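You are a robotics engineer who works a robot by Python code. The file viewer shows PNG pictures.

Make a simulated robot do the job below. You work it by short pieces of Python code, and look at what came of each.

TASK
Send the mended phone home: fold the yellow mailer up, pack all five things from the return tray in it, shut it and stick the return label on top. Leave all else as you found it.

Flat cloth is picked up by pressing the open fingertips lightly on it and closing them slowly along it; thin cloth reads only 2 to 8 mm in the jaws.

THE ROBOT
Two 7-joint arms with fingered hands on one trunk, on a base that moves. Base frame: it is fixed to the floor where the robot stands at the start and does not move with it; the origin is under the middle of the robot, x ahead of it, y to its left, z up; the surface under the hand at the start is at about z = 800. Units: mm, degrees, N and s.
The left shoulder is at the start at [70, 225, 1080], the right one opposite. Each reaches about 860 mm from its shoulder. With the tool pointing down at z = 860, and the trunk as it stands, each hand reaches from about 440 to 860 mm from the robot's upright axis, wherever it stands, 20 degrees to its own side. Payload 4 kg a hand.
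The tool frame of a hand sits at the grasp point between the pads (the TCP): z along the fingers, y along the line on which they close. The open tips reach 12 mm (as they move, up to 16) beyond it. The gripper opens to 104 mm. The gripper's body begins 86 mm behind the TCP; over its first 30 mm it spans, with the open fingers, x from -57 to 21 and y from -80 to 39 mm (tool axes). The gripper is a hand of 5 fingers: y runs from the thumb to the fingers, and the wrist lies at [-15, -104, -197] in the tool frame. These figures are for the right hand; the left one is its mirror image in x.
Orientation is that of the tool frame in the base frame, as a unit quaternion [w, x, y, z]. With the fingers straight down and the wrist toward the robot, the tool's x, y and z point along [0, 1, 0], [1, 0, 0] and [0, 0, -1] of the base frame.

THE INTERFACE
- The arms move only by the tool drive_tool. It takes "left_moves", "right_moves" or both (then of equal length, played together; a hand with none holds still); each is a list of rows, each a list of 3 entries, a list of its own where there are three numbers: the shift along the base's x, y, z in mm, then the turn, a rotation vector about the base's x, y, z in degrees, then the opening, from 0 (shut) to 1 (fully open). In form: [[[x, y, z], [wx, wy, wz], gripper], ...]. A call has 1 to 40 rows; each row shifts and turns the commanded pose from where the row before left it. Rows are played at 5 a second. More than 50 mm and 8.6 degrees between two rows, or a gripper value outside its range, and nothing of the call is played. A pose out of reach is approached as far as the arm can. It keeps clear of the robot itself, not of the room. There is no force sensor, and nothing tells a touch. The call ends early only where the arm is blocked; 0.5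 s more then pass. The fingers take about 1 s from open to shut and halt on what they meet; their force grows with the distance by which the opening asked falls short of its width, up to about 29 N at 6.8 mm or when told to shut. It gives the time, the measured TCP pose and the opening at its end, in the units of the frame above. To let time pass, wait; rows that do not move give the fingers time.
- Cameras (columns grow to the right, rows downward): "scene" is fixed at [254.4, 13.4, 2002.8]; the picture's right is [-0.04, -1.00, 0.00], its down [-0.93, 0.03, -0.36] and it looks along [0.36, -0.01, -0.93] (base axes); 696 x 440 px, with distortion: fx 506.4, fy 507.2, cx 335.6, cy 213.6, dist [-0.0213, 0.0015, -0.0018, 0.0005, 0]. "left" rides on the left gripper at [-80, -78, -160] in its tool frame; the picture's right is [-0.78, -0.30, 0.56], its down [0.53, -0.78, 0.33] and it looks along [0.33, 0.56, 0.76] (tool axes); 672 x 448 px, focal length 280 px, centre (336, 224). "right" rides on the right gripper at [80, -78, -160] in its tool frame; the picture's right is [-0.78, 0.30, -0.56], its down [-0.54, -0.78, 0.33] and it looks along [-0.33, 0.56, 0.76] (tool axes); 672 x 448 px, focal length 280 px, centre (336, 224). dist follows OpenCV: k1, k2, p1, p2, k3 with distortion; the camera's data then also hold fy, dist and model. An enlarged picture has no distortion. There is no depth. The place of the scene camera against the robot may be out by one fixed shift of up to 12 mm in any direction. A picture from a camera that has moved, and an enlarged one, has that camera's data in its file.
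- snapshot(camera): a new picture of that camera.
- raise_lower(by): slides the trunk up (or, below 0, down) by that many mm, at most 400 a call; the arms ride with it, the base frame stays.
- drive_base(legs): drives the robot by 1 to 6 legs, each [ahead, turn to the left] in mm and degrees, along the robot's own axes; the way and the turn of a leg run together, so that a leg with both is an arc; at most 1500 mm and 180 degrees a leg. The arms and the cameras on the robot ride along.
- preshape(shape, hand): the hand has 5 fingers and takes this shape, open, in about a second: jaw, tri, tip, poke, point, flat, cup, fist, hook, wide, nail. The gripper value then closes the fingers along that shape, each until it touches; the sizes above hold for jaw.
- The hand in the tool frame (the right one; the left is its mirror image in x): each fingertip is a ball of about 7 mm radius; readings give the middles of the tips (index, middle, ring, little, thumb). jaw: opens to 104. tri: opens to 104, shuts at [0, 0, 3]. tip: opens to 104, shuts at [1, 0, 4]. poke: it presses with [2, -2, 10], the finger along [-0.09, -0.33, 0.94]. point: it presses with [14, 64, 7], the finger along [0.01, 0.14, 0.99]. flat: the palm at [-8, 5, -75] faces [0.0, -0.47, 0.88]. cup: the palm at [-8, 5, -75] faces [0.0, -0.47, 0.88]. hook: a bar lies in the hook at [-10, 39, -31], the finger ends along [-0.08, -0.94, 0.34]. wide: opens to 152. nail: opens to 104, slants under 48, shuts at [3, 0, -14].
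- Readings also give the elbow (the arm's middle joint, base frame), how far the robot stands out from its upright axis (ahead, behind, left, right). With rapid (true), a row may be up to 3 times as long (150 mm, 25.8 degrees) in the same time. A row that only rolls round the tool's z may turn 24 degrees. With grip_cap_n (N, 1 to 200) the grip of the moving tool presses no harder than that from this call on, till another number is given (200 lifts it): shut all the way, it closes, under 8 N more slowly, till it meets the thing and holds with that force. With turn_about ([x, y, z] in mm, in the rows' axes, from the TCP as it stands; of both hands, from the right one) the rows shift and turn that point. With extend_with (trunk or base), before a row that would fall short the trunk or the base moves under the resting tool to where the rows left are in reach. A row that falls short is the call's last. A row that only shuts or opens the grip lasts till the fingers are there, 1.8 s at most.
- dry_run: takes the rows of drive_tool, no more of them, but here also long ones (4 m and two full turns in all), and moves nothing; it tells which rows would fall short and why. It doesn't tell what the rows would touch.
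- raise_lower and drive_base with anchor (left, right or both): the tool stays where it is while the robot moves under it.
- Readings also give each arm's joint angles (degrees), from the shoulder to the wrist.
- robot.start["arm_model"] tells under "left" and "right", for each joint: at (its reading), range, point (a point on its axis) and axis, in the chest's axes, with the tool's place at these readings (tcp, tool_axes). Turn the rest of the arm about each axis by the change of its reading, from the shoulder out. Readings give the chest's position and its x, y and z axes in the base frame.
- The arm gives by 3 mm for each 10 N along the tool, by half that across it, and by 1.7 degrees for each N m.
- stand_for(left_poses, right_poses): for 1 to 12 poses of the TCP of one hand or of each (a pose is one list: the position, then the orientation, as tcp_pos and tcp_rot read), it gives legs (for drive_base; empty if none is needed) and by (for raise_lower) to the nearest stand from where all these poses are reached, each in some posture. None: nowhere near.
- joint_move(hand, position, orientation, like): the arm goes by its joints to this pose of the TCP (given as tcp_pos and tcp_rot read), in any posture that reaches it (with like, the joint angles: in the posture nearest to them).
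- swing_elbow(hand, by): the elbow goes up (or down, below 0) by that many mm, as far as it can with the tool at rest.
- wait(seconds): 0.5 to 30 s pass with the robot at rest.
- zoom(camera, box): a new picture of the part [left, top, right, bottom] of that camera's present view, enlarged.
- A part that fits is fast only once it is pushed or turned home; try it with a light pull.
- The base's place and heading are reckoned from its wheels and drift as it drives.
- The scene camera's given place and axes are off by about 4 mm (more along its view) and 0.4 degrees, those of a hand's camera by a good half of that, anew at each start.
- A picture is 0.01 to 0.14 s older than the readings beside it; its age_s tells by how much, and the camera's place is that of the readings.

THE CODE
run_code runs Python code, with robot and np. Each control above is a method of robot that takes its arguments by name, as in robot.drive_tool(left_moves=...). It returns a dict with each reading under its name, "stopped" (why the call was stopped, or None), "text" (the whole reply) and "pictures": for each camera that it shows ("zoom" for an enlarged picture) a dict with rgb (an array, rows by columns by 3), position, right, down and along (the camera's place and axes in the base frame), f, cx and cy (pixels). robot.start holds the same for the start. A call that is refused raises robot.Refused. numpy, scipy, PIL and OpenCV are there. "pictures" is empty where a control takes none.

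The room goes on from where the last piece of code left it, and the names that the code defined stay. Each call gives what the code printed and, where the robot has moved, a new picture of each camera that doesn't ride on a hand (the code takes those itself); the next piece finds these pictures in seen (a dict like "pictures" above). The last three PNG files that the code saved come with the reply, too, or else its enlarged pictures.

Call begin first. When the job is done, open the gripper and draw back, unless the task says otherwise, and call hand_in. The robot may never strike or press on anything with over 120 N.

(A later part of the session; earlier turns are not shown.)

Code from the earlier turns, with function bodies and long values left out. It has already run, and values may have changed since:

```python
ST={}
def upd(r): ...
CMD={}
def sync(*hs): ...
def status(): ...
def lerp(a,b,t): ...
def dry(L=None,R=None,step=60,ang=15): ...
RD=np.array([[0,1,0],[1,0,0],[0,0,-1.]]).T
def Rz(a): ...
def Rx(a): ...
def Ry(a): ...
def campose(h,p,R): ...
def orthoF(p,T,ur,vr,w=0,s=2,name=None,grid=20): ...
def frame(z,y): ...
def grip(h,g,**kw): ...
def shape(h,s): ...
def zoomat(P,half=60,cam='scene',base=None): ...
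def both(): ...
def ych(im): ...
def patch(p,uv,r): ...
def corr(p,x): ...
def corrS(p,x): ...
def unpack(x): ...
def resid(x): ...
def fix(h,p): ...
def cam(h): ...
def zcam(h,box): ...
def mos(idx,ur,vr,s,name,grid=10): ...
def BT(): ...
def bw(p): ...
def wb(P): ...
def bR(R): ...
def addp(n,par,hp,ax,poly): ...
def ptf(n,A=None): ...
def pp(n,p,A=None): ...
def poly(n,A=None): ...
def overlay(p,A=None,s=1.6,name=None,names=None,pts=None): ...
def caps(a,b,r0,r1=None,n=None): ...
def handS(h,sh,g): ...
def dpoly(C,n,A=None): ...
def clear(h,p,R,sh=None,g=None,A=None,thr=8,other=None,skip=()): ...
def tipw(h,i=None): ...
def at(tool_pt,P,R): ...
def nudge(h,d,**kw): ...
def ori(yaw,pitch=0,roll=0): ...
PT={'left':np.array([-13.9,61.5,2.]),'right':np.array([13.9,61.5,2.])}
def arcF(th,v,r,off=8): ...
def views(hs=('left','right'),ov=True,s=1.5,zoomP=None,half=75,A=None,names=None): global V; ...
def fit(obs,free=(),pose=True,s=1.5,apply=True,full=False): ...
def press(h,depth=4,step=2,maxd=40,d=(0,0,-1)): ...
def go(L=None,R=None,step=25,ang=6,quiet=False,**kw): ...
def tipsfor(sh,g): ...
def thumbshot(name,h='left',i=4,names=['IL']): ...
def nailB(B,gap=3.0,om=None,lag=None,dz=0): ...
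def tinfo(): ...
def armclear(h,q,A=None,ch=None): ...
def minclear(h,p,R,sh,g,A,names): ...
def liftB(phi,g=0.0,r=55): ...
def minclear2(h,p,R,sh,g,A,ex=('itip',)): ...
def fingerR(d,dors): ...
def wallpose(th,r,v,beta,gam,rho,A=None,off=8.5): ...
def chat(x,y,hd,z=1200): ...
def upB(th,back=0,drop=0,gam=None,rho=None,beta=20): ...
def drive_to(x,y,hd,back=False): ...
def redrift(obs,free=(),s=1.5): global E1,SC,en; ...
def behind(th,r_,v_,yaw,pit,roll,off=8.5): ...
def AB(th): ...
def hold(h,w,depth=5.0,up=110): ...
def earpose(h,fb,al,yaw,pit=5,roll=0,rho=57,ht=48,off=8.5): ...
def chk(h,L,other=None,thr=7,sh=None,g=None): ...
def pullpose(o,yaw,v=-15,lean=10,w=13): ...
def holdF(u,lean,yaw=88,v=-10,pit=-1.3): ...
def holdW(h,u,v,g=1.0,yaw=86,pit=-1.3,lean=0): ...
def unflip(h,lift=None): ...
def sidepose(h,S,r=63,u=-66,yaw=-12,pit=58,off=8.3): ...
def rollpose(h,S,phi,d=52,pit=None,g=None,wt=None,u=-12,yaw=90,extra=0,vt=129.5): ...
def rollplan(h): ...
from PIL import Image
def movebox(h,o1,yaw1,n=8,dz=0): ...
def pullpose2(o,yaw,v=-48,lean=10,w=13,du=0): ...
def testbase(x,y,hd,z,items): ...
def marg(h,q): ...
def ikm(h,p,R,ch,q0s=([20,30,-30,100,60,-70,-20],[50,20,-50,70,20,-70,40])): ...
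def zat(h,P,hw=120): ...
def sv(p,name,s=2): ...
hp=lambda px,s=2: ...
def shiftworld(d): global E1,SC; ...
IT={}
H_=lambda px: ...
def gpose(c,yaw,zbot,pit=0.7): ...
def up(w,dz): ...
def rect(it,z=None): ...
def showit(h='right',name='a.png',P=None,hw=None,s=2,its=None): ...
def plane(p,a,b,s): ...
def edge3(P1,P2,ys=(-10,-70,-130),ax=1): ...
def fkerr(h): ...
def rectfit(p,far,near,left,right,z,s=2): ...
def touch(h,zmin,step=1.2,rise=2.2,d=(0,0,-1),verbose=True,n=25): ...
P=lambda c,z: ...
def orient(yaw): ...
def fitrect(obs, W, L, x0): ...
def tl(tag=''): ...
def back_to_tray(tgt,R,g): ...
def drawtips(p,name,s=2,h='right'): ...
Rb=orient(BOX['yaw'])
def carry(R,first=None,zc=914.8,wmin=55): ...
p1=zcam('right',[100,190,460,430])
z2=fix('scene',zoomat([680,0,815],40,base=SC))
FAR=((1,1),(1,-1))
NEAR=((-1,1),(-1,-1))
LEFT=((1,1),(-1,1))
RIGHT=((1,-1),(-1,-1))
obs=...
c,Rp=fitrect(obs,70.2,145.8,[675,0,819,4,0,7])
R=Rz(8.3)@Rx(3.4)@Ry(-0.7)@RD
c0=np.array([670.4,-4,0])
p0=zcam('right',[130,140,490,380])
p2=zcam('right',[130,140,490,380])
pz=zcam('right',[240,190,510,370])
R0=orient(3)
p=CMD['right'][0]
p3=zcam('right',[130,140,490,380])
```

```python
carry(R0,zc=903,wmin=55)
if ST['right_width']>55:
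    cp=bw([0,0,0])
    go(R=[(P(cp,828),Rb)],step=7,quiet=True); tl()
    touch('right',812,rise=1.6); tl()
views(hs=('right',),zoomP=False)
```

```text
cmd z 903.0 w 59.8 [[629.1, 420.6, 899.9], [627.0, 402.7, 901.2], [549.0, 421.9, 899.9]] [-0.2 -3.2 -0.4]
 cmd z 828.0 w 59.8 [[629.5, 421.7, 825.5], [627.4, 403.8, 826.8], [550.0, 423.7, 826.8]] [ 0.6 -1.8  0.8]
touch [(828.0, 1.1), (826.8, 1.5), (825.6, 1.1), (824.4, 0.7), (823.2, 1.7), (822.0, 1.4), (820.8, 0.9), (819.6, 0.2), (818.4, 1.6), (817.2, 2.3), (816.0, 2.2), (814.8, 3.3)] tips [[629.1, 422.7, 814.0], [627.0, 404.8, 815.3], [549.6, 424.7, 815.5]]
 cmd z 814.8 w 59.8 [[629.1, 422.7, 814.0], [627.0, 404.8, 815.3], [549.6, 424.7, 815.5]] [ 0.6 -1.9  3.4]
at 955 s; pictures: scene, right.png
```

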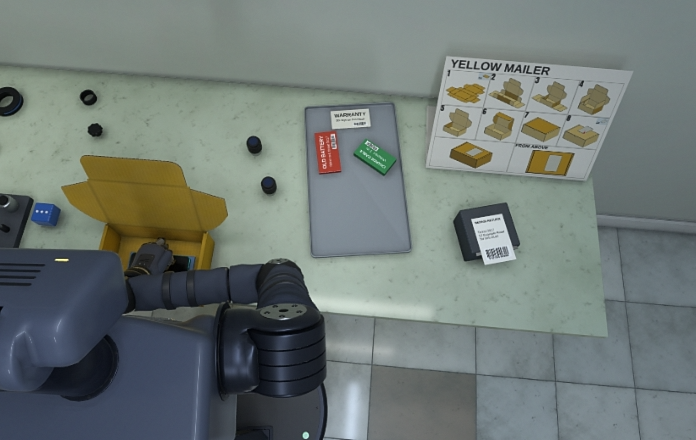

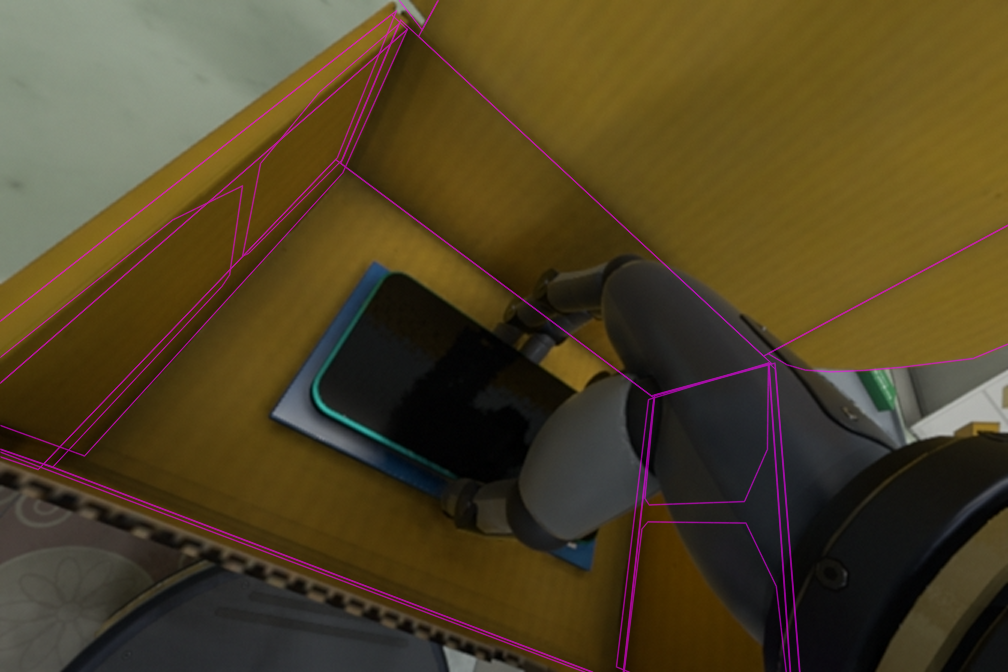

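```python
nudge('right',np.array([0,0,1.6]),quiet=True)
p,_=CMD['right']
go(R=[(p,Rb,0.68),(p,Rb,0.72),(p,Rb,0.8)],quiet=True,grip_cap_n=20); tl()
go(R=[(P(cp,850),Rb),(P(cp,910),Rb,0.7)],step=12,quiet=True)
views(hs=('right',),zoomP=False)
it=IT['cab']; Rc=orient(it['yaw']); c0=it['c'].copy()
dry(R=[(bw([5,-215,112]),Rb),(np.array([660,70,905.]),orient(0)),(np.array([760,-60,890.]),orient(-15)),(P(c0,870),Rc),(P(c0,813),Rc)])
```

```text
cmd z 816.4 w 82.1 [[635.9, 422.1, 814.4], [635.4, 405.1, 816.0], [537.6, 425.6, 813.8]] [ 0.9 -1.5  1.8]
14 every row is in reach
right fingertips at the last pose, as now bent (base frame): [[903.0, -148.0, 810.0], [894.0, -161.0, 810.0], [843.0, -140.0, 869.0], [835.0, -148.0, 875.0], [832.0, -98.0, 811.0]]
at 962 s; pictures: scene, right.png
```

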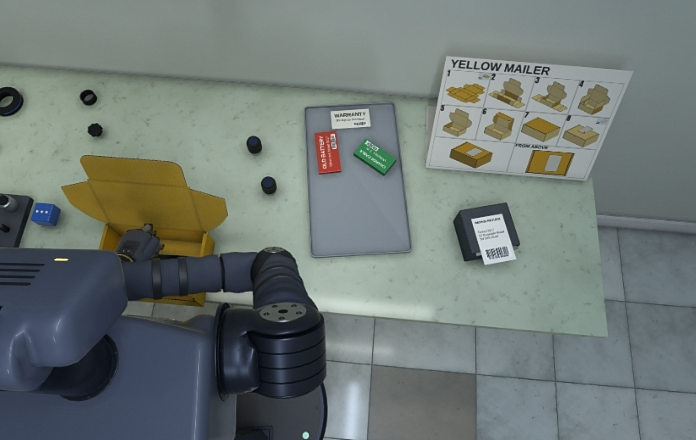

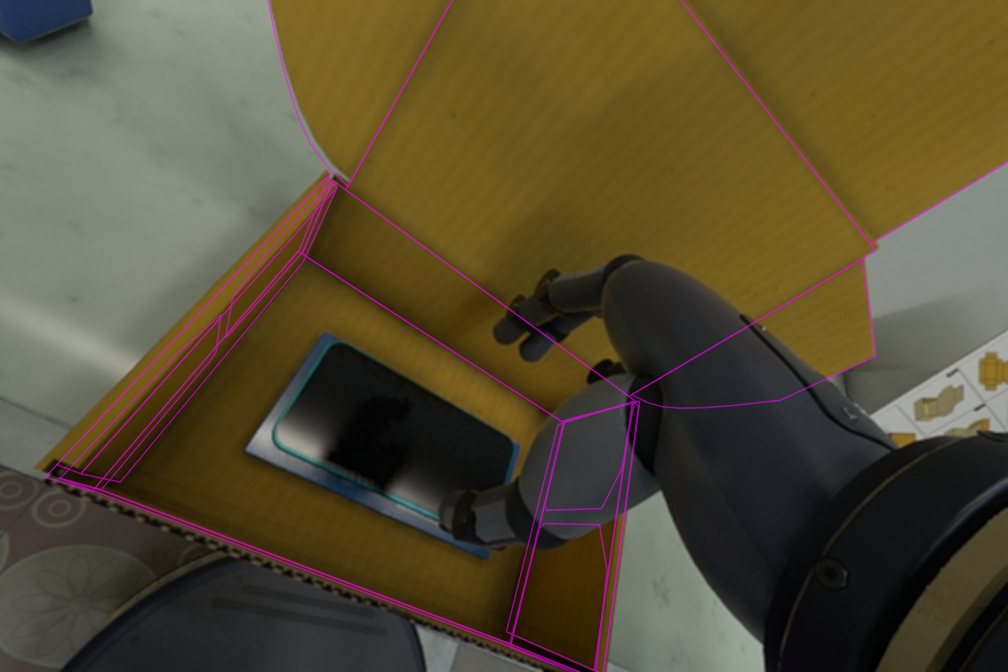

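```python
go(R=[(bw([5,-215,112]),Rb),(np.array([660,70,905.]),orient(0)),(np.array([760,-60,890.]),orient(-15)),(P(c0,870),Rc),(P(c0,840),Rc)],step=22,quiet=True); tl()
p=showit(hw=170,its=['cab'],name='b.png',s=1.5)
go(R=[(P(c0,814.3),Rc)],step=5,quiet=True); tl()
grip('right',0,grip_cap_n=12); tl('shut')
p0=zcam('right',[130,140,490,380])
for dz in (4,6):
    nudge('right',np.array([0,0,float(dz)]),quiet=True); tl('up')
p2=zcam('right',[130,140,490,380])
Image.fromarray(np.vstack([p0['rgb'],p2['rgb']])).resize((1008,1344)).save('a.png'); status()
```

```text
cmd z 840.0 w 74.2 [[902.5, -147.9, 838.5], [893.4, -161.1, 838.1], [830.8, -97.7, 838.0]] [ 0.6 -0.6  3.2]
 cmd z 814.3 w 74.2 [[903.5, -148.1, 812.9], [894.4, -161.3, 812.5], [831.8, -97.9, 812.4]] [-0.5 -2.3  0.6]
shut cmd z 814.3 w 50.3 [[892.8, -139.3, 813.2], [881.3, -151.7, 811.8], [836.2, -102.6, 812.8]] [-0.1 -1.7  1.5]
up cmd z 818.3 w 46.7 [[891.6, -137.9, 814.6], [880.6, -150.2, 814.5], [836.9, -102.8, 814.2]] [-0.2 -1.9  1.1]
up cmd z 824.3 w 46.6 [[891.0, -138.1, 822.3], [880.0, -150.4, 822.2], [836.3, -103.0, 821.9]] [-1.3 -2.   0.7]
left p [ 382.8  762.2 1040.5] err [-0.6  0.9  0.4] rot err [0. 0. 0.] w 96.2 jaw q [  54.6  143.2 -101.6  123.8  148.5  -49.8 -110.8] elb [ 128.7  737.9 1446. ]
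right p [ 864.  -126.   826.1] err [-0.8 -1.9  1.8] rot err [-0.1  0.3  0.5] w 46.6 tri q [ 48.1  48.5 -73.6  72.   27.2 -56.2  84. ] elb [ 505.2 -162.2 1150.3]
t 977.0 stopped None base [262.6, 300.0, -0.6] chest [263.6, 297.4, 1301.4]
at 977 s; pictures: scene, b.png, a.png
```

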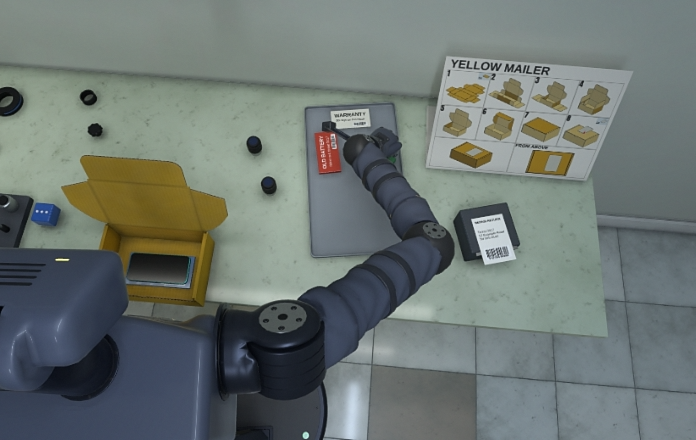

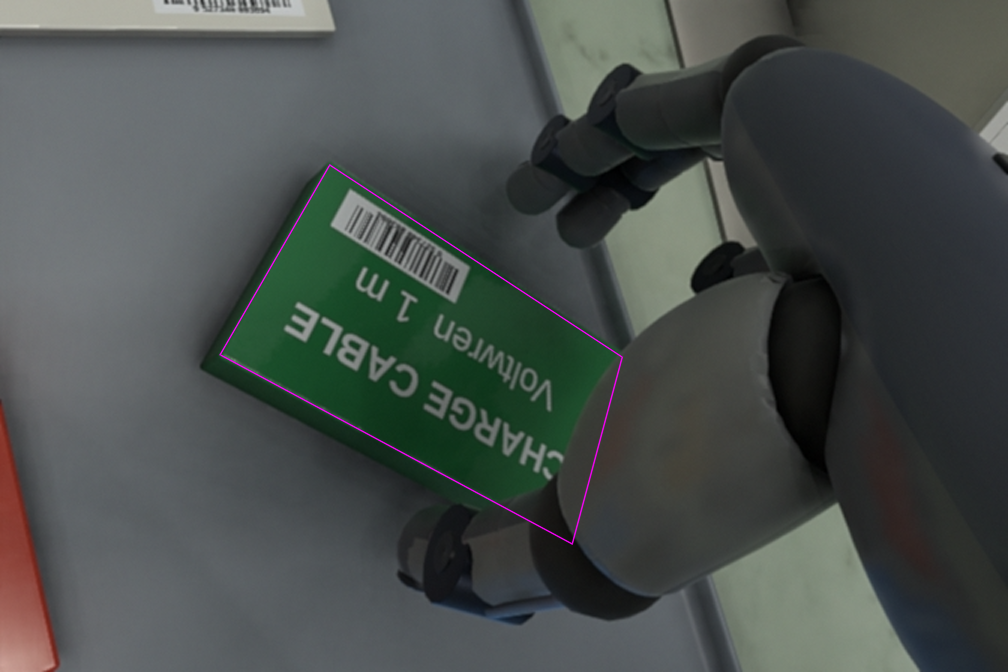

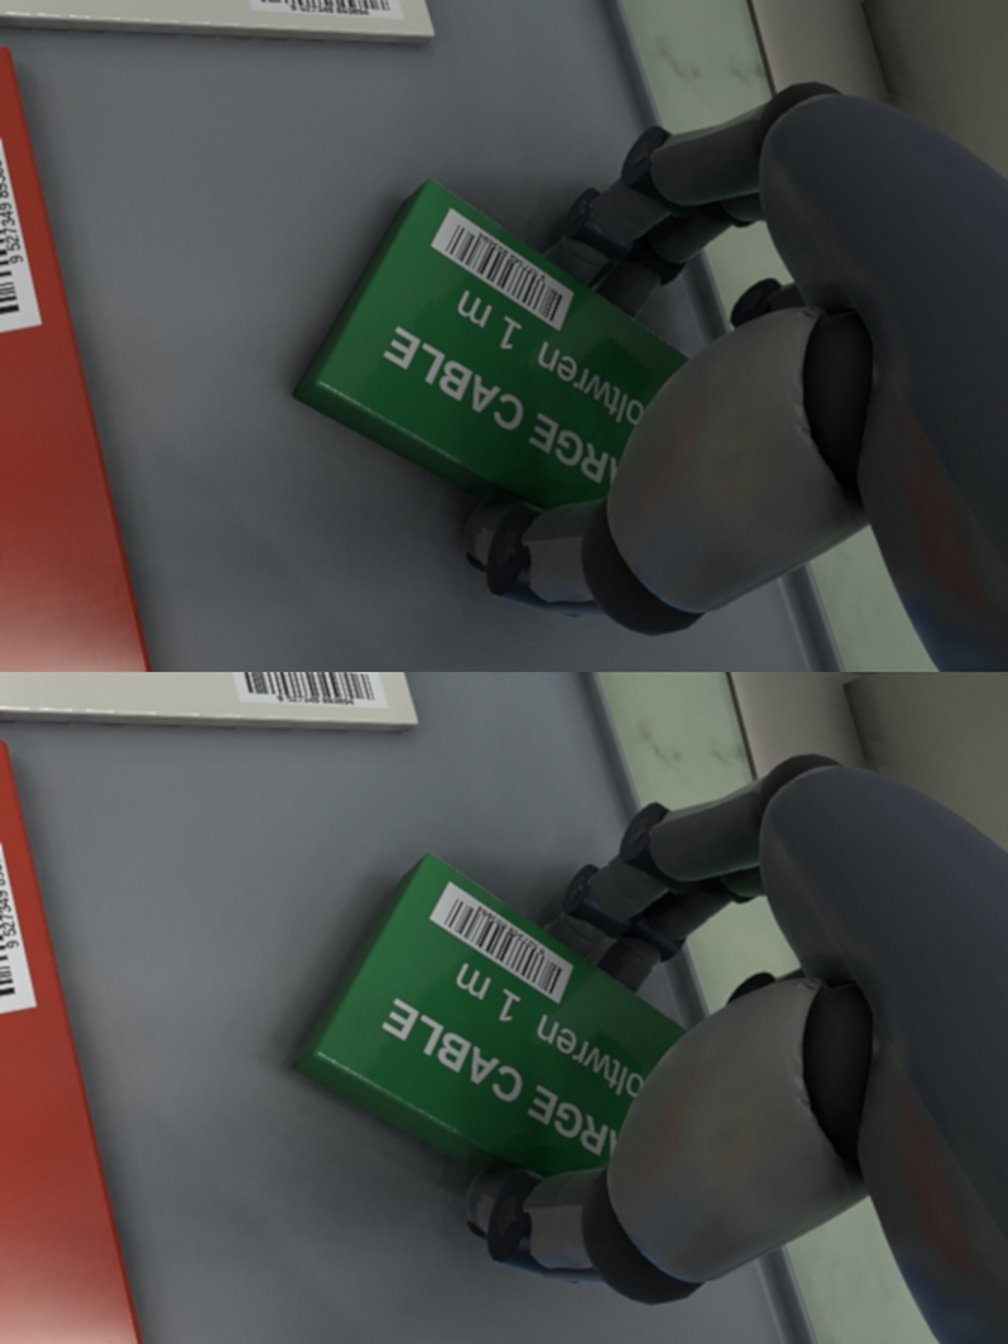

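```python
def place(zguess,gopen,uv=(0,0),wmin=30):
    cp=bw([uv[0],uv[1],0])
    go(R=[(P(cp,900),Rb),(P(cp,zguess+8),Rb)],step=8,quiet=True); tl()
    touch('right',zguess-6,rise=1.6); tl()
    nudge('right',np.array([0,0,1.8]),quiet=True)
    p,_=CMD['right']; g1=(ST['right_width']+8)/104
    go(R=[(p,Rb,g1),(p,Rb,g1+0.05),(p,Rb,gopen)],quiet=True); tl()
    go(R=[(P(cp,p[2]+25),Rb),(P(cp,910),Rb)],step=12,quiet=True)
    views(hs=('right',),zoomP=False)
carry(Rc,first=[(np.array([760,-70,860.]),orient(-15))],zc=903,wmin=40)
if ST['right_width']>40: place(826.5,0.68,uv=(1,0))
```

```text
cmd z 903.0 w 47.1 [[617.2, 422.9, 901.6], [614.9, 406.6, 901.4], [552.1, 422.8, 902.1]] [ 0.9 -2.1  3.6]
 cmd z 834.5 w 47.1 [[619.2, 422.1, 833.1], [616.9, 405.8, 832.9], [554.1, 422.0, 833.6]] [ 1.3 -2.7  3.8]
touch [(834.5, 3.0), (833.3, 3.2), (832.1, 2.8), (830.9, 2.6), (829.7, 2.1), (828.5, 1.9), (827.3, 2.6), (826.1, 3.4), (824.9, 4.5), (823.7, 5.2)] tips [[620.3, 422.0, 824.7], [618.0, 405.7, 824.4], [555.3, 422.0, 825.1]]
 cmd z 823.7 w 47.1 [[620.3, 422.0, 824.7], [618.0, 405.7, 824.4], [555.3, 422.0, 825.1]] [ 1.7 -2.4  5.9]
 cmd z 825.5 w 71.4 [[633.3, 420.3, 822.2], [631.8, 403.8, 822.2], [546.9, 423.2, 822.4]] [ 1.8 -3.   2.4]
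at 1008 s; pictures: scene, right.png
```

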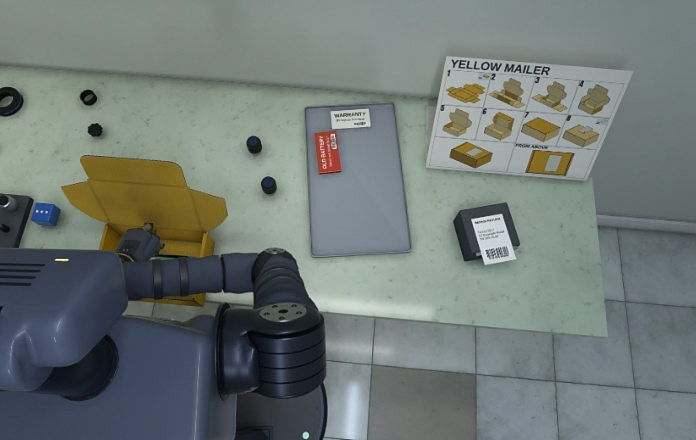

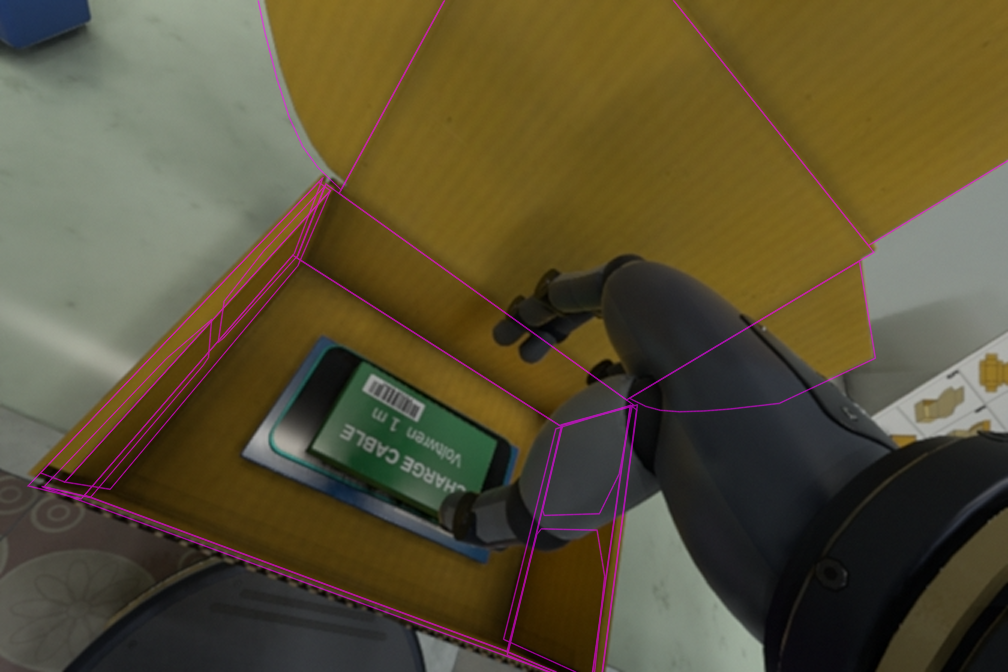

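```python
it=IT['bat']; Rt=orient(it['yaw']); c0=it['c'].copy()
go(R=[(bw([5,-215,112]),Rb),(np.array([660,70,905.]),orient(0)),(np.array([780,-50,890.]),orient(30))],step=22,quiet=True)
upd(robot.raise_lower(by=-140,anchor='right')); sync('left')
dry(R=[(P(c0,870),Rt),(P(c0,812),Rt)])
go(R=[(P(c0,870),Rt,0.68),(P(c0,828),Rt)],step=20,quiet=True); tl(); status()
p=showit(hw=170,its=['bat','war'],name='a.png')
```

```text
6 every row is in reach
right fingertips at the last pose, as now bent (base frame): [[876.0, 39.0, 810.0], [893.0, 40.0, 810.0], [912.0, -9.0, 870.0], [924.0, -9.0, 876.0], [890.0, -46.0, 810.0]]
 cmd z 828.0 w 71.4 [[876.9, 39.0, 825.3], [893.4, 40.8, 825.1], [891.1, -46.3, 826.0]] [ 0.8 -2.   2.5]
left p [384.2 761.2 899.4] err [ 1.2 -0.7 -2.8] rot err [0. 0. 0.] w 96.2 jaw q [  54.8  142.9 -101.9  123.7  148.2  -49.6 -110.8] elb [ 129.4  738.5 1303.7]
right p [888.   -3.  829.6] err [ 1.3 -2.1  1.6] rot err [-0.4  0.1  0.4] w 71.4 tri q [ 72.6  33.5 -77.1  35.9 116.6 -84.  -98.3] elb [ 604.   -97.1 1083.8]
t 1021.8 stopped None base [262.6, 300.0, -0.6] chest [264.1, 298.6, 1164.9]
at 1022 s; pictures: scene, a.png
```

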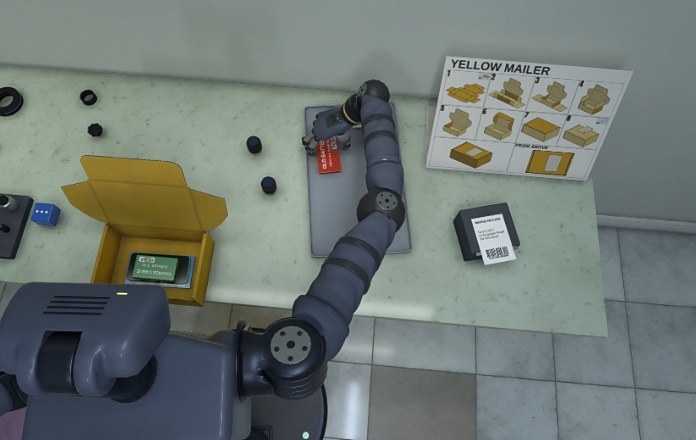

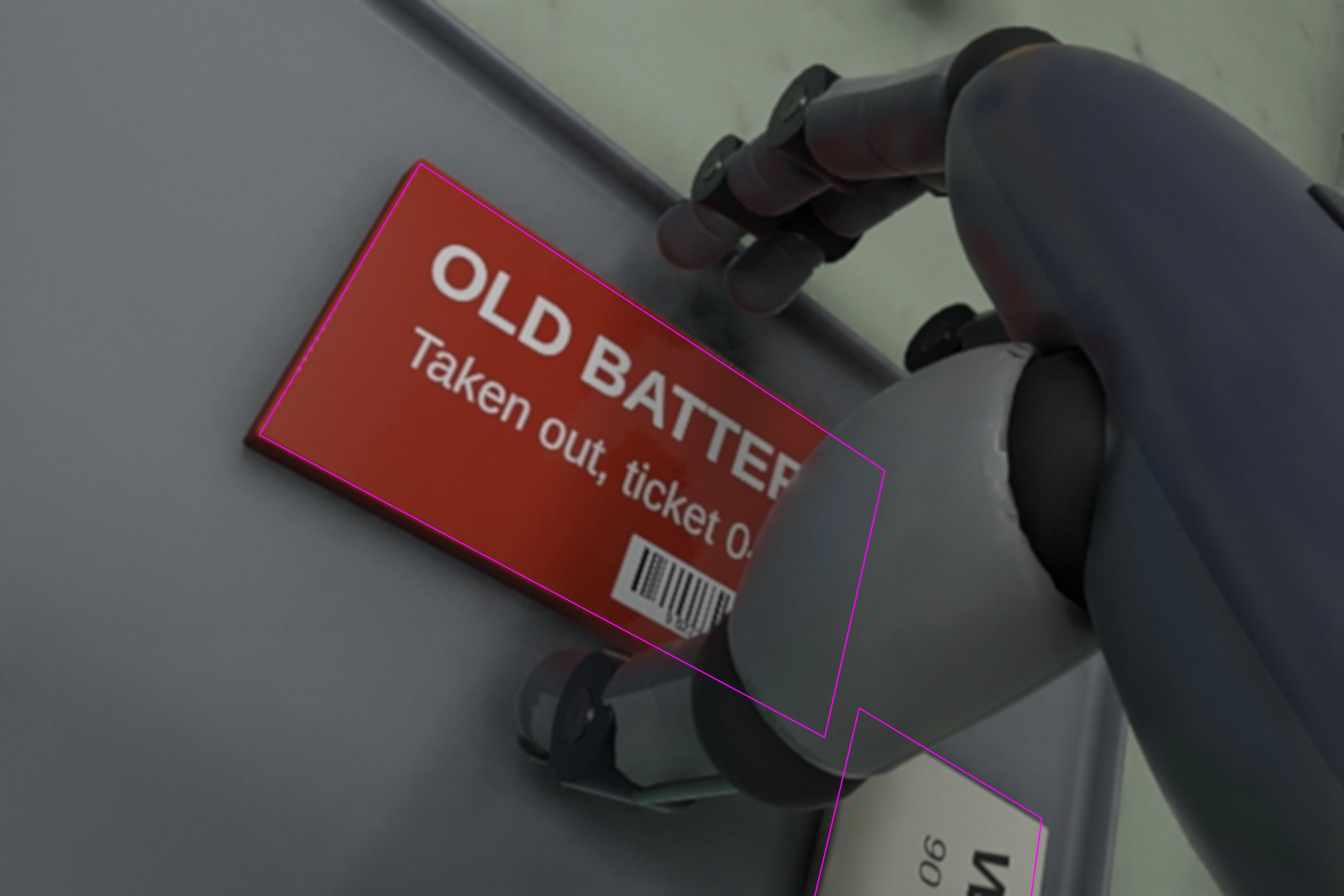

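```python
go(R=[(P(c0+[0,0.7,0],818),Rt,0.66)],step=3,quiet=True); tl()
r_=touch('right',807,rise=1.8); tl()
nudge('right',np.array([0,0,r_-0.6]),quiet=True); tl()
grip('right',0,grip_cap_n=5); tl('shut')
upd(robot.wait(seconds=1)); tl('wait')
p0=zcam('right',[130,140,490,380])
for dz in (1.5,2,3,4):
    nudge('right',np.array([0,0,float(dz)]),quiet=True); tl('up')
p2=zcam('right',[130,140,490,380])
Image.fromarray(np.vstack([p0['rgb'],p2['rgb']])).resize((1008,1344)).save('a.png')
```

```text
cmd z 818.0 w 69.9 [[874.7, 39.5, 816.3], [892.6, 41.2, 815.9], [890.0, -44.5, 816.9]] [ 0.2 -1.2  3.5]
touch [(818.0, 3.0), (816.8, 2.6), (815.6, 3.0), (814.4, 3.0), (813.2, 2.5), (812.0, 3.6), (810.8, 4.7)] tips [[875.0, 37.7, 810.8], [891.3, 38.4, 810.5], [890.3, -46.3, 811.2]]
 cmd z 810.8 w 69.1 [[875.0, 37.7, 810.8], [891.3, 38.4, 810.5], [890.3, -46.3, 811.2]] [ 0.6 -1.3  5.4]
 cmd z 812.2 w 68.4 [[875.0, 37.7, 810.7], [893.7, 39.3, 811.2], [890.3, -46.3, 811.1]] [ 0.1 -1.9  3.4]
shut cmd z 812.2 w 58.0 [[875.8, 30.2, 811.9], [892.9, 34.5, 811.7], [891.1, -43.2, 811.8]] [ 0.6 -1.8  4.5]
wait cmd z 812.2 w 53.7 [[876.9, 28.1, 811.1], [893.8, 29.7, 812.1], [890.1, -41.0, 812.4]] [ 0.5 -1.7  4.3]
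up cmd z 813.7 w 52.9 [[875.3, 27.9, 811.8], [893.5, 29.2, 812.3], [889.6, -40.7, 812.0]] [ 0.7 -1.5  3.4]
up cmd z 815.7 w 52.9 [[875.4, 28.4, 813.4], [893.6, 29.7, 813.8], [889.7, -40.2, 813.4]] [ 0.5 -2.3  2. ]
up cmd z 818.7 w 52.9 [[875.6, 27.9, 817.3], [893.8, 29.2, 817.7], [889.9, -40.7, 817.3]] [ 1.  -2.   3.1]
up cmd z 822.7 w 52.8 [[875.9, 29.2, 820.7], [894.1, 30.5, 821.2], [891.6, -39.5, 820.4]] [ 0.3 -1.6  3.4]
at 1034 s; pictures: scene, a.png
```

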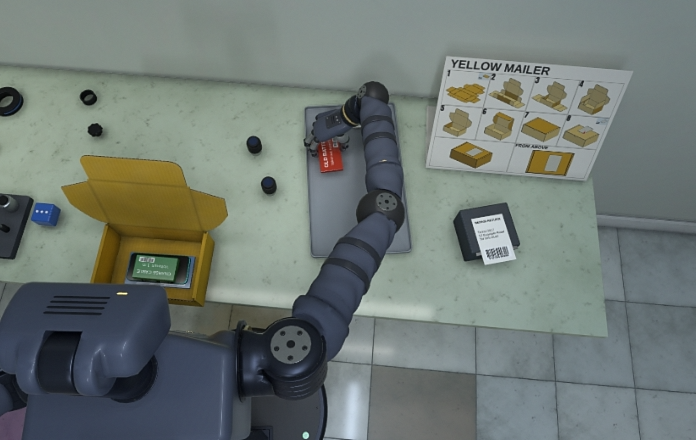

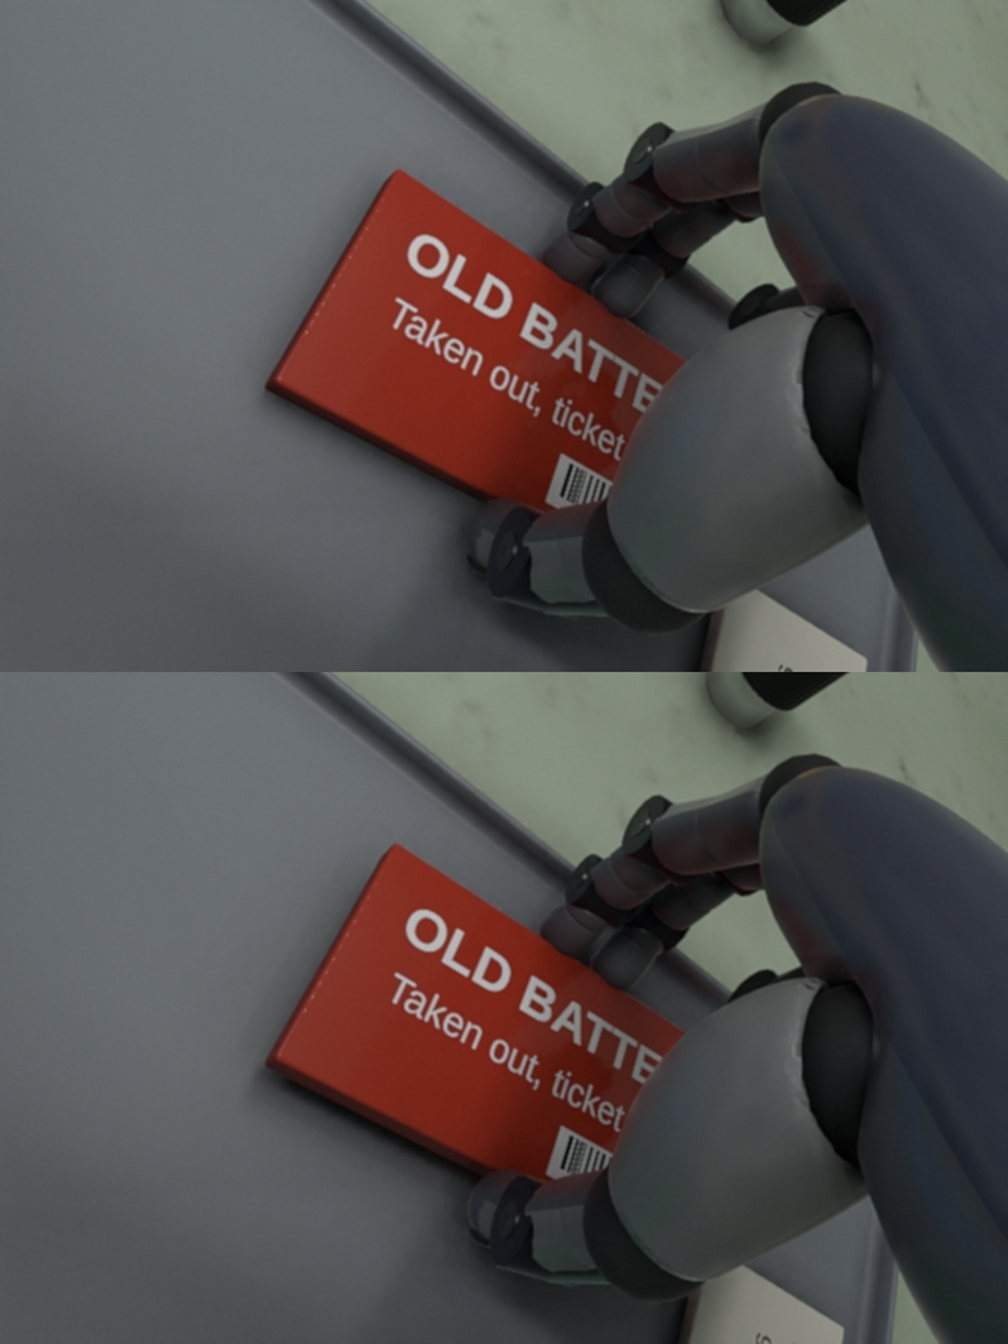

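```python
go(R=[(np.array([860,-40,824.]),Rt),(np.array([800,-65,822.]),orient(50)),(np.array([760,-65,820.]),orient(5))],step=10,ang=4,quiet=True); tl()
p=CMD['right'][0]; R0=orient(5)
for k in range(2):
    go(R=[(p+[0,25,3],R0),(p+[0,-20,3],R0),(p+[20,0,12],R0),(p+[20,0,1],R0),(p+[20,0,12],R0),(p,R0)],step=30,quiet=True); tl()
    if ST['right_width']<45: break
upd(robot.raise_lower(by=140,anchor='right')); sync('left'); tl('trunk')
upd(robot.wait(seconds=5)); tl()
p3=zcam('right',[130,140,490,380])
Image.fromarray(np.vstack([p2['rgb'],p3['rgb']])).resize((1008,1344)).save('a.png'); status()
```

```text
cmd z 820.0 w 52.9 [[792.1, -56.1, 820.6], [793.7, -74.2, 821.0], [723.2, -71.8, 820.7]] [ 1.2 -3.4  3.7]
 cmd z 820.0 w 52.9 [[789.8, -55.1, 817.5], [791.5, -73.2, 817.9], [721.0, -71.1, 817.7]] [-1.2 -3.3  1. ]
 cmd z 820.0 w 52.9 [[791.2, -56.9, 819.0], [792.9, -75.0, 819.4], [722.4, -72.9, 819.2]] [-0.2 -4.   3.6]
trunk cmd z 820.0 w 52.9 [[790.9, -55.0, 818.6], [792.6, -73.1, 819.0], [722.1, -71.2, 818.9]] [-1.4 -4.   1. ]
 cmd z 820.0 w 52.9 [[792.5, -56.8, 818.5], [794.2, -74.9, 818.9], [723.7, -72.8, 818.8]] [-2.  -4.5  1.2]
left p [ 382.9  761.3 1040. ] err [0.2 0.2 0.1] rot err [0. 0. 0.] w 96.2 jaw q [  54.8  143.1 -101.7  123.8  148.3  -49.8 -110.7] elb [ 129.6  737.4 1443.5]
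right p [761.3 -69.  821.8] err [ 1.3 -4.   1.8] rot err [-0.   0.2  0.3] w 52.9 tri q [ 48.   66.5 -89.   95.2  25.6 -27.7  62.8] elb [ 441.8 -223.9 1204.6]
t 1053.4 stopped None base [262.6, 300.0, -0.6] chest [262.3, 297.2, 1301.9]
at 1054 s; pictures: scene, a.png
```

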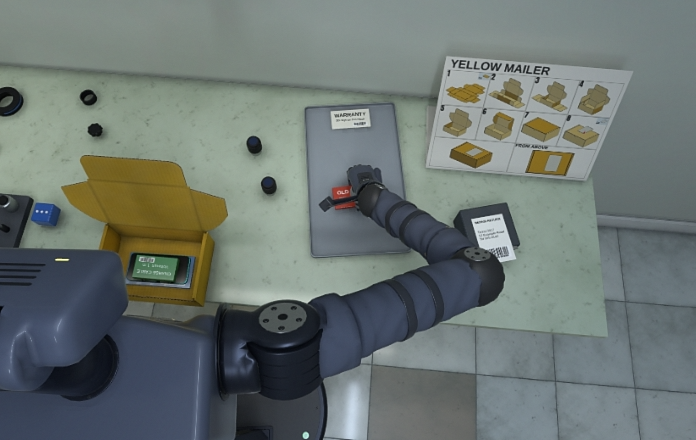

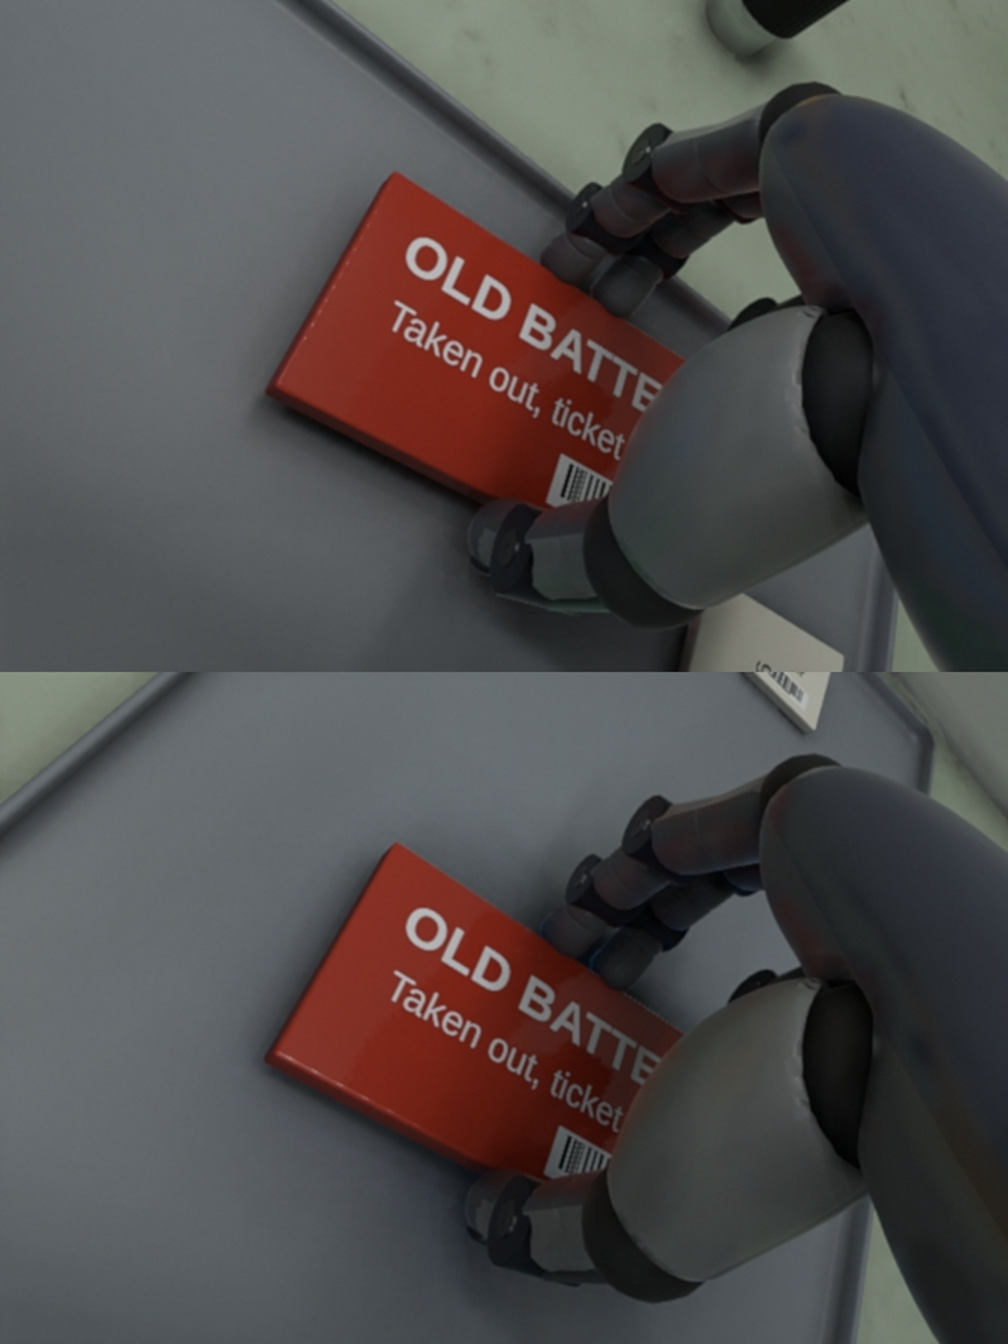

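```python
CMD['right']=(CMD['right'][0]+[0,-3.5,1.5],CMD['right'][1])
carry(R0,zc=905,wmin=45)
if ST['right_width']>45: place(841.5,0.7,uv=(1,-1))
```

```text
cmd z 905.0 w 53.2 [[621.6, 423.8, 902.4], [619.7, 405.6, 902.5], [550.7, 422.1, 902.4]] [-0.6 -1.   0.7]
 cmd z 849.5 w 53.2 [[623.8, 421.4, 847.0], [621.9, 403.2, 847.0], [552.9, 419.7, 847.0]] [ 1.  -2.5  1.4]
touch [(849.5, 1.0), (848.3, 1.1), (847.1, 0.6), (845.9, 0.6), (844.7, 1.7), (843.5, 1.4), (842.3, 2.2), (841.1, 3.1)] tips [[622.0, 423.3, 841.3], [620.1, 405.1, 841.3], [551.1, 421.8, 841.1]]
 cmd z 841.1 w 53.3 [[622.0, 423.3, 841.3], [620.1, 405.1, 841.3], [551.1, 421.8, 841.1]] [ 0.5 -1.7  2.9]
 cmd z 842.9 w 72.8 [[634.1, 420.1, 839.3], [631.5, 402.8, 839.6], [545.4, 422.9, 839.3]] [ 0.  -1.5  0. ]
at 1080 s; pictures: scene, right.png
```

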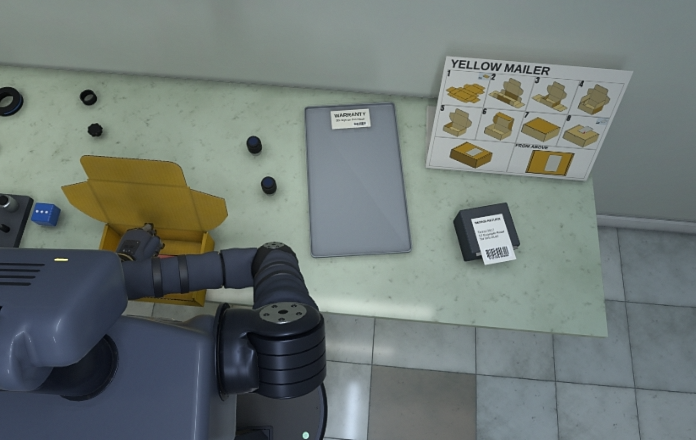

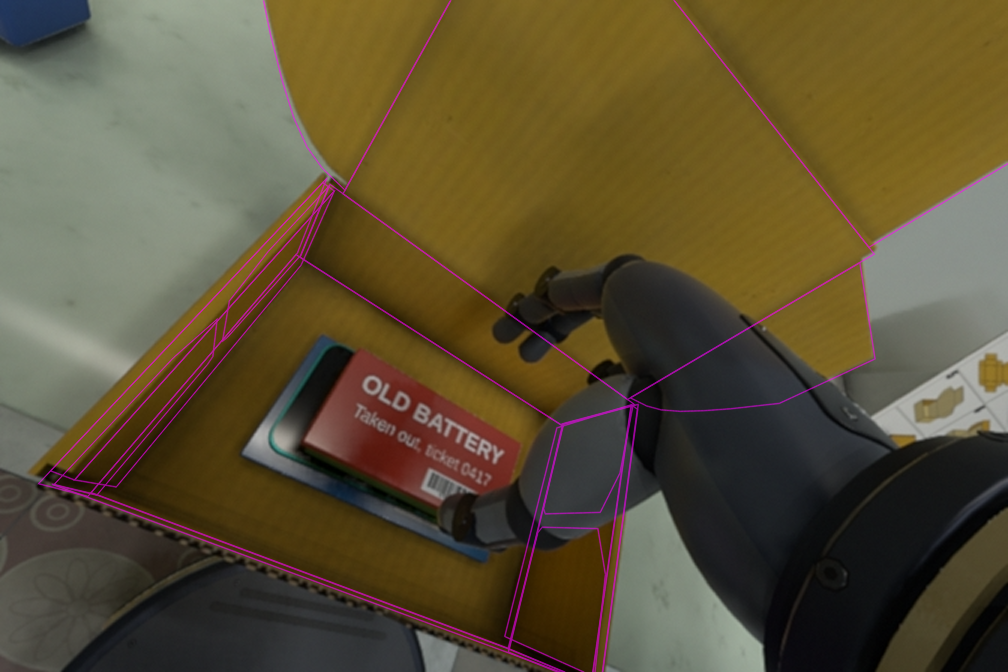

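```python
it=IT['war']; Rw=orient(it['yaw']); c0=it['c'].copy()
go(R=[(bw([5,-215,112]),Rb),(np.array([660,70,905.]),orient(0)),(np.array([830,-60,880.]),orient(0),0.25)],step=22,quiet=True)
upd(robot.raise_lower(by=-140,anchor='right')); sync('left')
go(R=[(P(c0,870),Rw),(P(c0,835),Rw)],step=20,quiet=True); tl()
p=showit(hw=170,its=['war'],name='b.png',s=1.5)
go(R=[(P(c0,824),Rw)],step=4,quiet=True)
r_=touch('right',812,rise=1.4); tl()
p,_=CMD['right']
for k in range(3):
    nudge('right',np.array([-8.,0,0]),quiet=True); tl()
p=showit(hw=170,its=['war'],name='a.png',s=1.5)
```

```text
cmd z 835.0 w 26.1 [[1008.2, -59.7, 832.4], [1009.1, -78.0, 831.9], [967.5, -70.3, 832.6]] [ 1.9 -3.1  2. ]
touch [(824.0, 1.3), (822.8, 1.5), (821.6, 1.2), (820.4, 1.6), (819.2, 2.1), (818.0, 3.5)] tips [[1007.4, -60.0, 817.5], [1008.3, -78.3, 817.0], [966.7, -70.6, 817.7]]
 cmd z 818.0 w 26.2 [[1007.4, -60.0, 817.5], [1008.3, -78.3, 817.0], [966.7, -70.6, 817.7]] [ 1.7 -2.2  4. ]
 cmd z 818.0 w 27.1 [[999.9, -59.2, 816.8], [1000.8, -77.5, 816.3], [959.2, -69.8, 817.0]] [ 1.3 -2.9  3.4]
 cmd z 818.0 w 27.1 [[990.3, -59.5, 817.1], [991.2, -77.8, 816.7], [949.6, -70.2, 817.2]] [ 1.1 -3.1  3.8]
 cmd z 818.0 w 27.0 [[982.8, -60.1, 818.1], [983.7, -78.5, 817.6], [942.1, -70.8, 818.2]] [-0.6 -3.3  3.2]
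at 1100 s; pictures: scene, b.png, a.png
```

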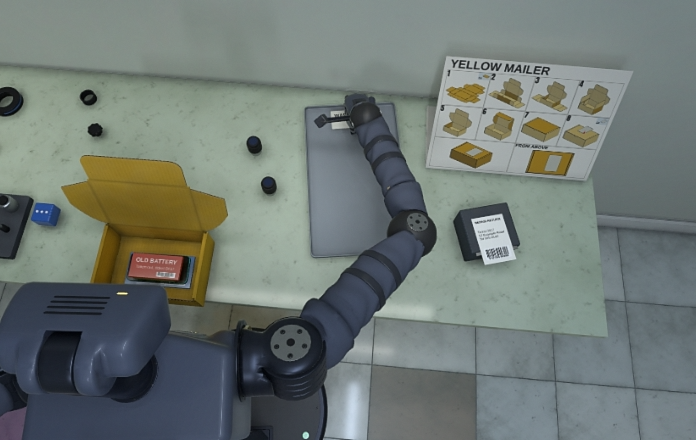

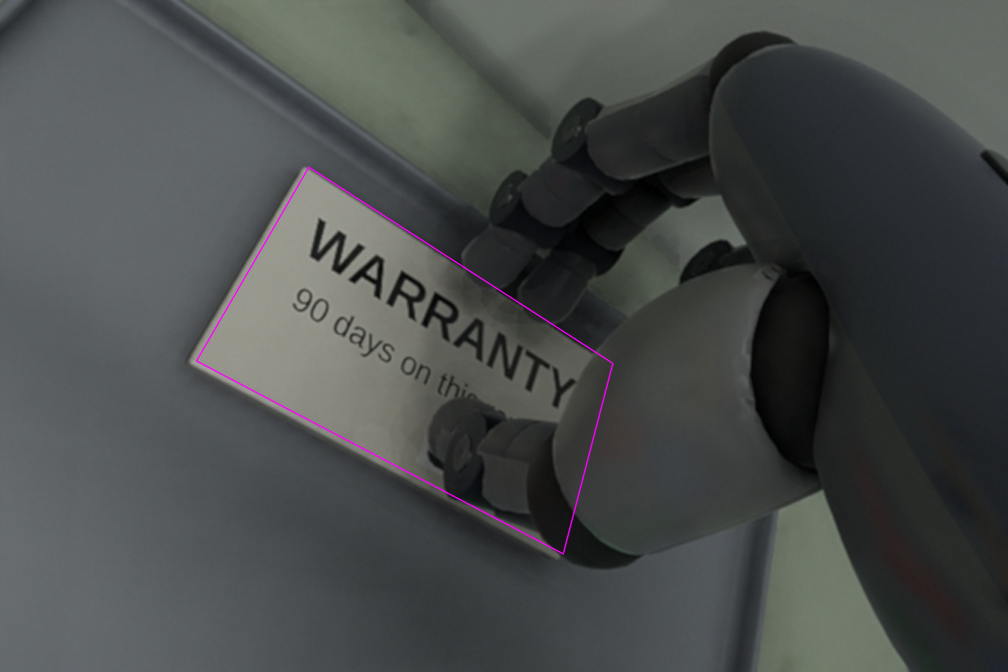

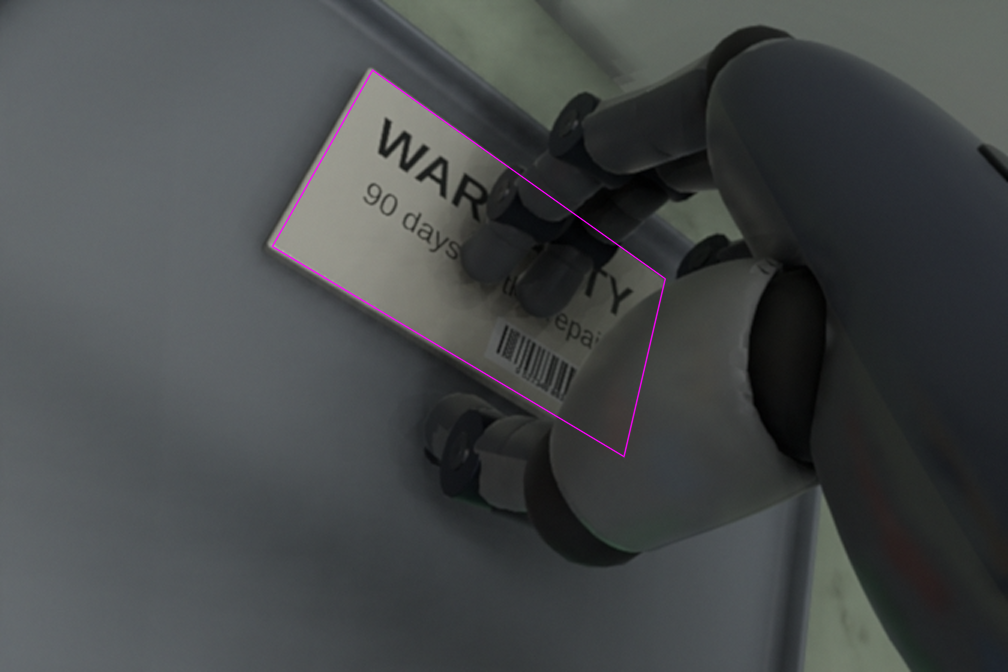

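```python
p,_=CMD['right']
go(R=[(p+[-20,0,50],Rw)],quiet=True)
shape('right','jaw'); shape('right','point'); sync('right')
Tp=np.array(ST['right_fingertips']); print(Tp, PT['right'])
for pit in (0,5,10,15):
    Rp=Rz(0)@Ry(-pit)@RD; print(pit,np.round((Tp-Tp[0])@Rp.T)[:,2])
```

```text
[[ 14.2  66.9  -1.3]
 [-10.   -7.4 -53.6]
 [-25.2  -9.9 -59.7]
 [-38.2 -11.  -62. ]
 [ 18.4  33.7 -27.3]] [13.9 61.5  2. ]
0 [ 0. 52. 58. 61. 26.]
5 [ 0. 46. 51. 54. 23.]
10 [ 0. 39. 44. 46. 20.]
15 [ 0. 31. 37. 38. 17.]
at 1106 s; pictures: scene
```

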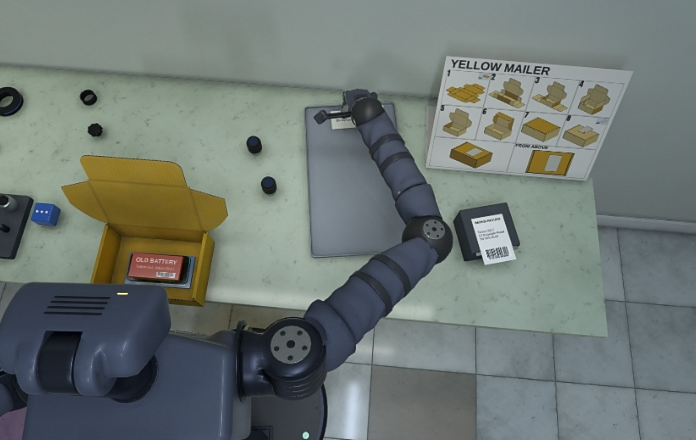

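```python
Rp=Rz(0)@Ry(-8)@RD
upd(robot.wait(seconds=0.5)); T0=np.array(ST['right_fingertips'][0]); print(T0)
tp=np.array([1000,-66,0.])
go(R=[at(T0,P(tp,850),Rp),at(T0,P(tp,822),Rp)],step=12,quiet=True); tl()
r_=touch('right',805,rise=1.3); tl()
for k in range(2):
    nudge('right',np.array([-8.,0,0]),quiet=True); tl()
p=showit(hw=170,its=['war'],name='a.png',s=1.5)
```

```text
[13.4 63.1  0.4]
 cmd z 813.6 w 0.2 [[1000.9, -65.2, 822.6], [923.7, -88.9, 871.3], [965.7, -60.8, 845.3]] [1.8 2.  0.1]
touch [(813.6, 0.5), (812.4, 0.4), (811.2, 0.4), (810.0, 1.1), (808.8, 0.0), (807.6, 0.1), (806.4, 0.3), (805.2, 0.7), (804.0, 1.9)] tips [[1000.7, -64.6, 815.0], [923.4, -88.1, 863.6], [965.5, -60.1, 837.6]]
 cmd z 804.0 w 96.0 [[1000.7, -64.6, 815.0], [923.4, -88.1, 863.6], [965.5, -60.1, 837.6]] [1.4 3.  1. ]
 cmd z 804.0 w 0.0 [[993.8, -64.0, 814.7], [916.2, -87.7, 863.0], [958.3, -59.7, 837.0]] [2.3 3.6 1.6]
 cmd z 804.0 w 0.0 [[984.5, -65.1, 815.6], [907.2, -88.9, 862.5], [949.4, -60.9, 836.6]] [1.2 2.  0.3]
at 1116 s; pictures: scene, a.png
```

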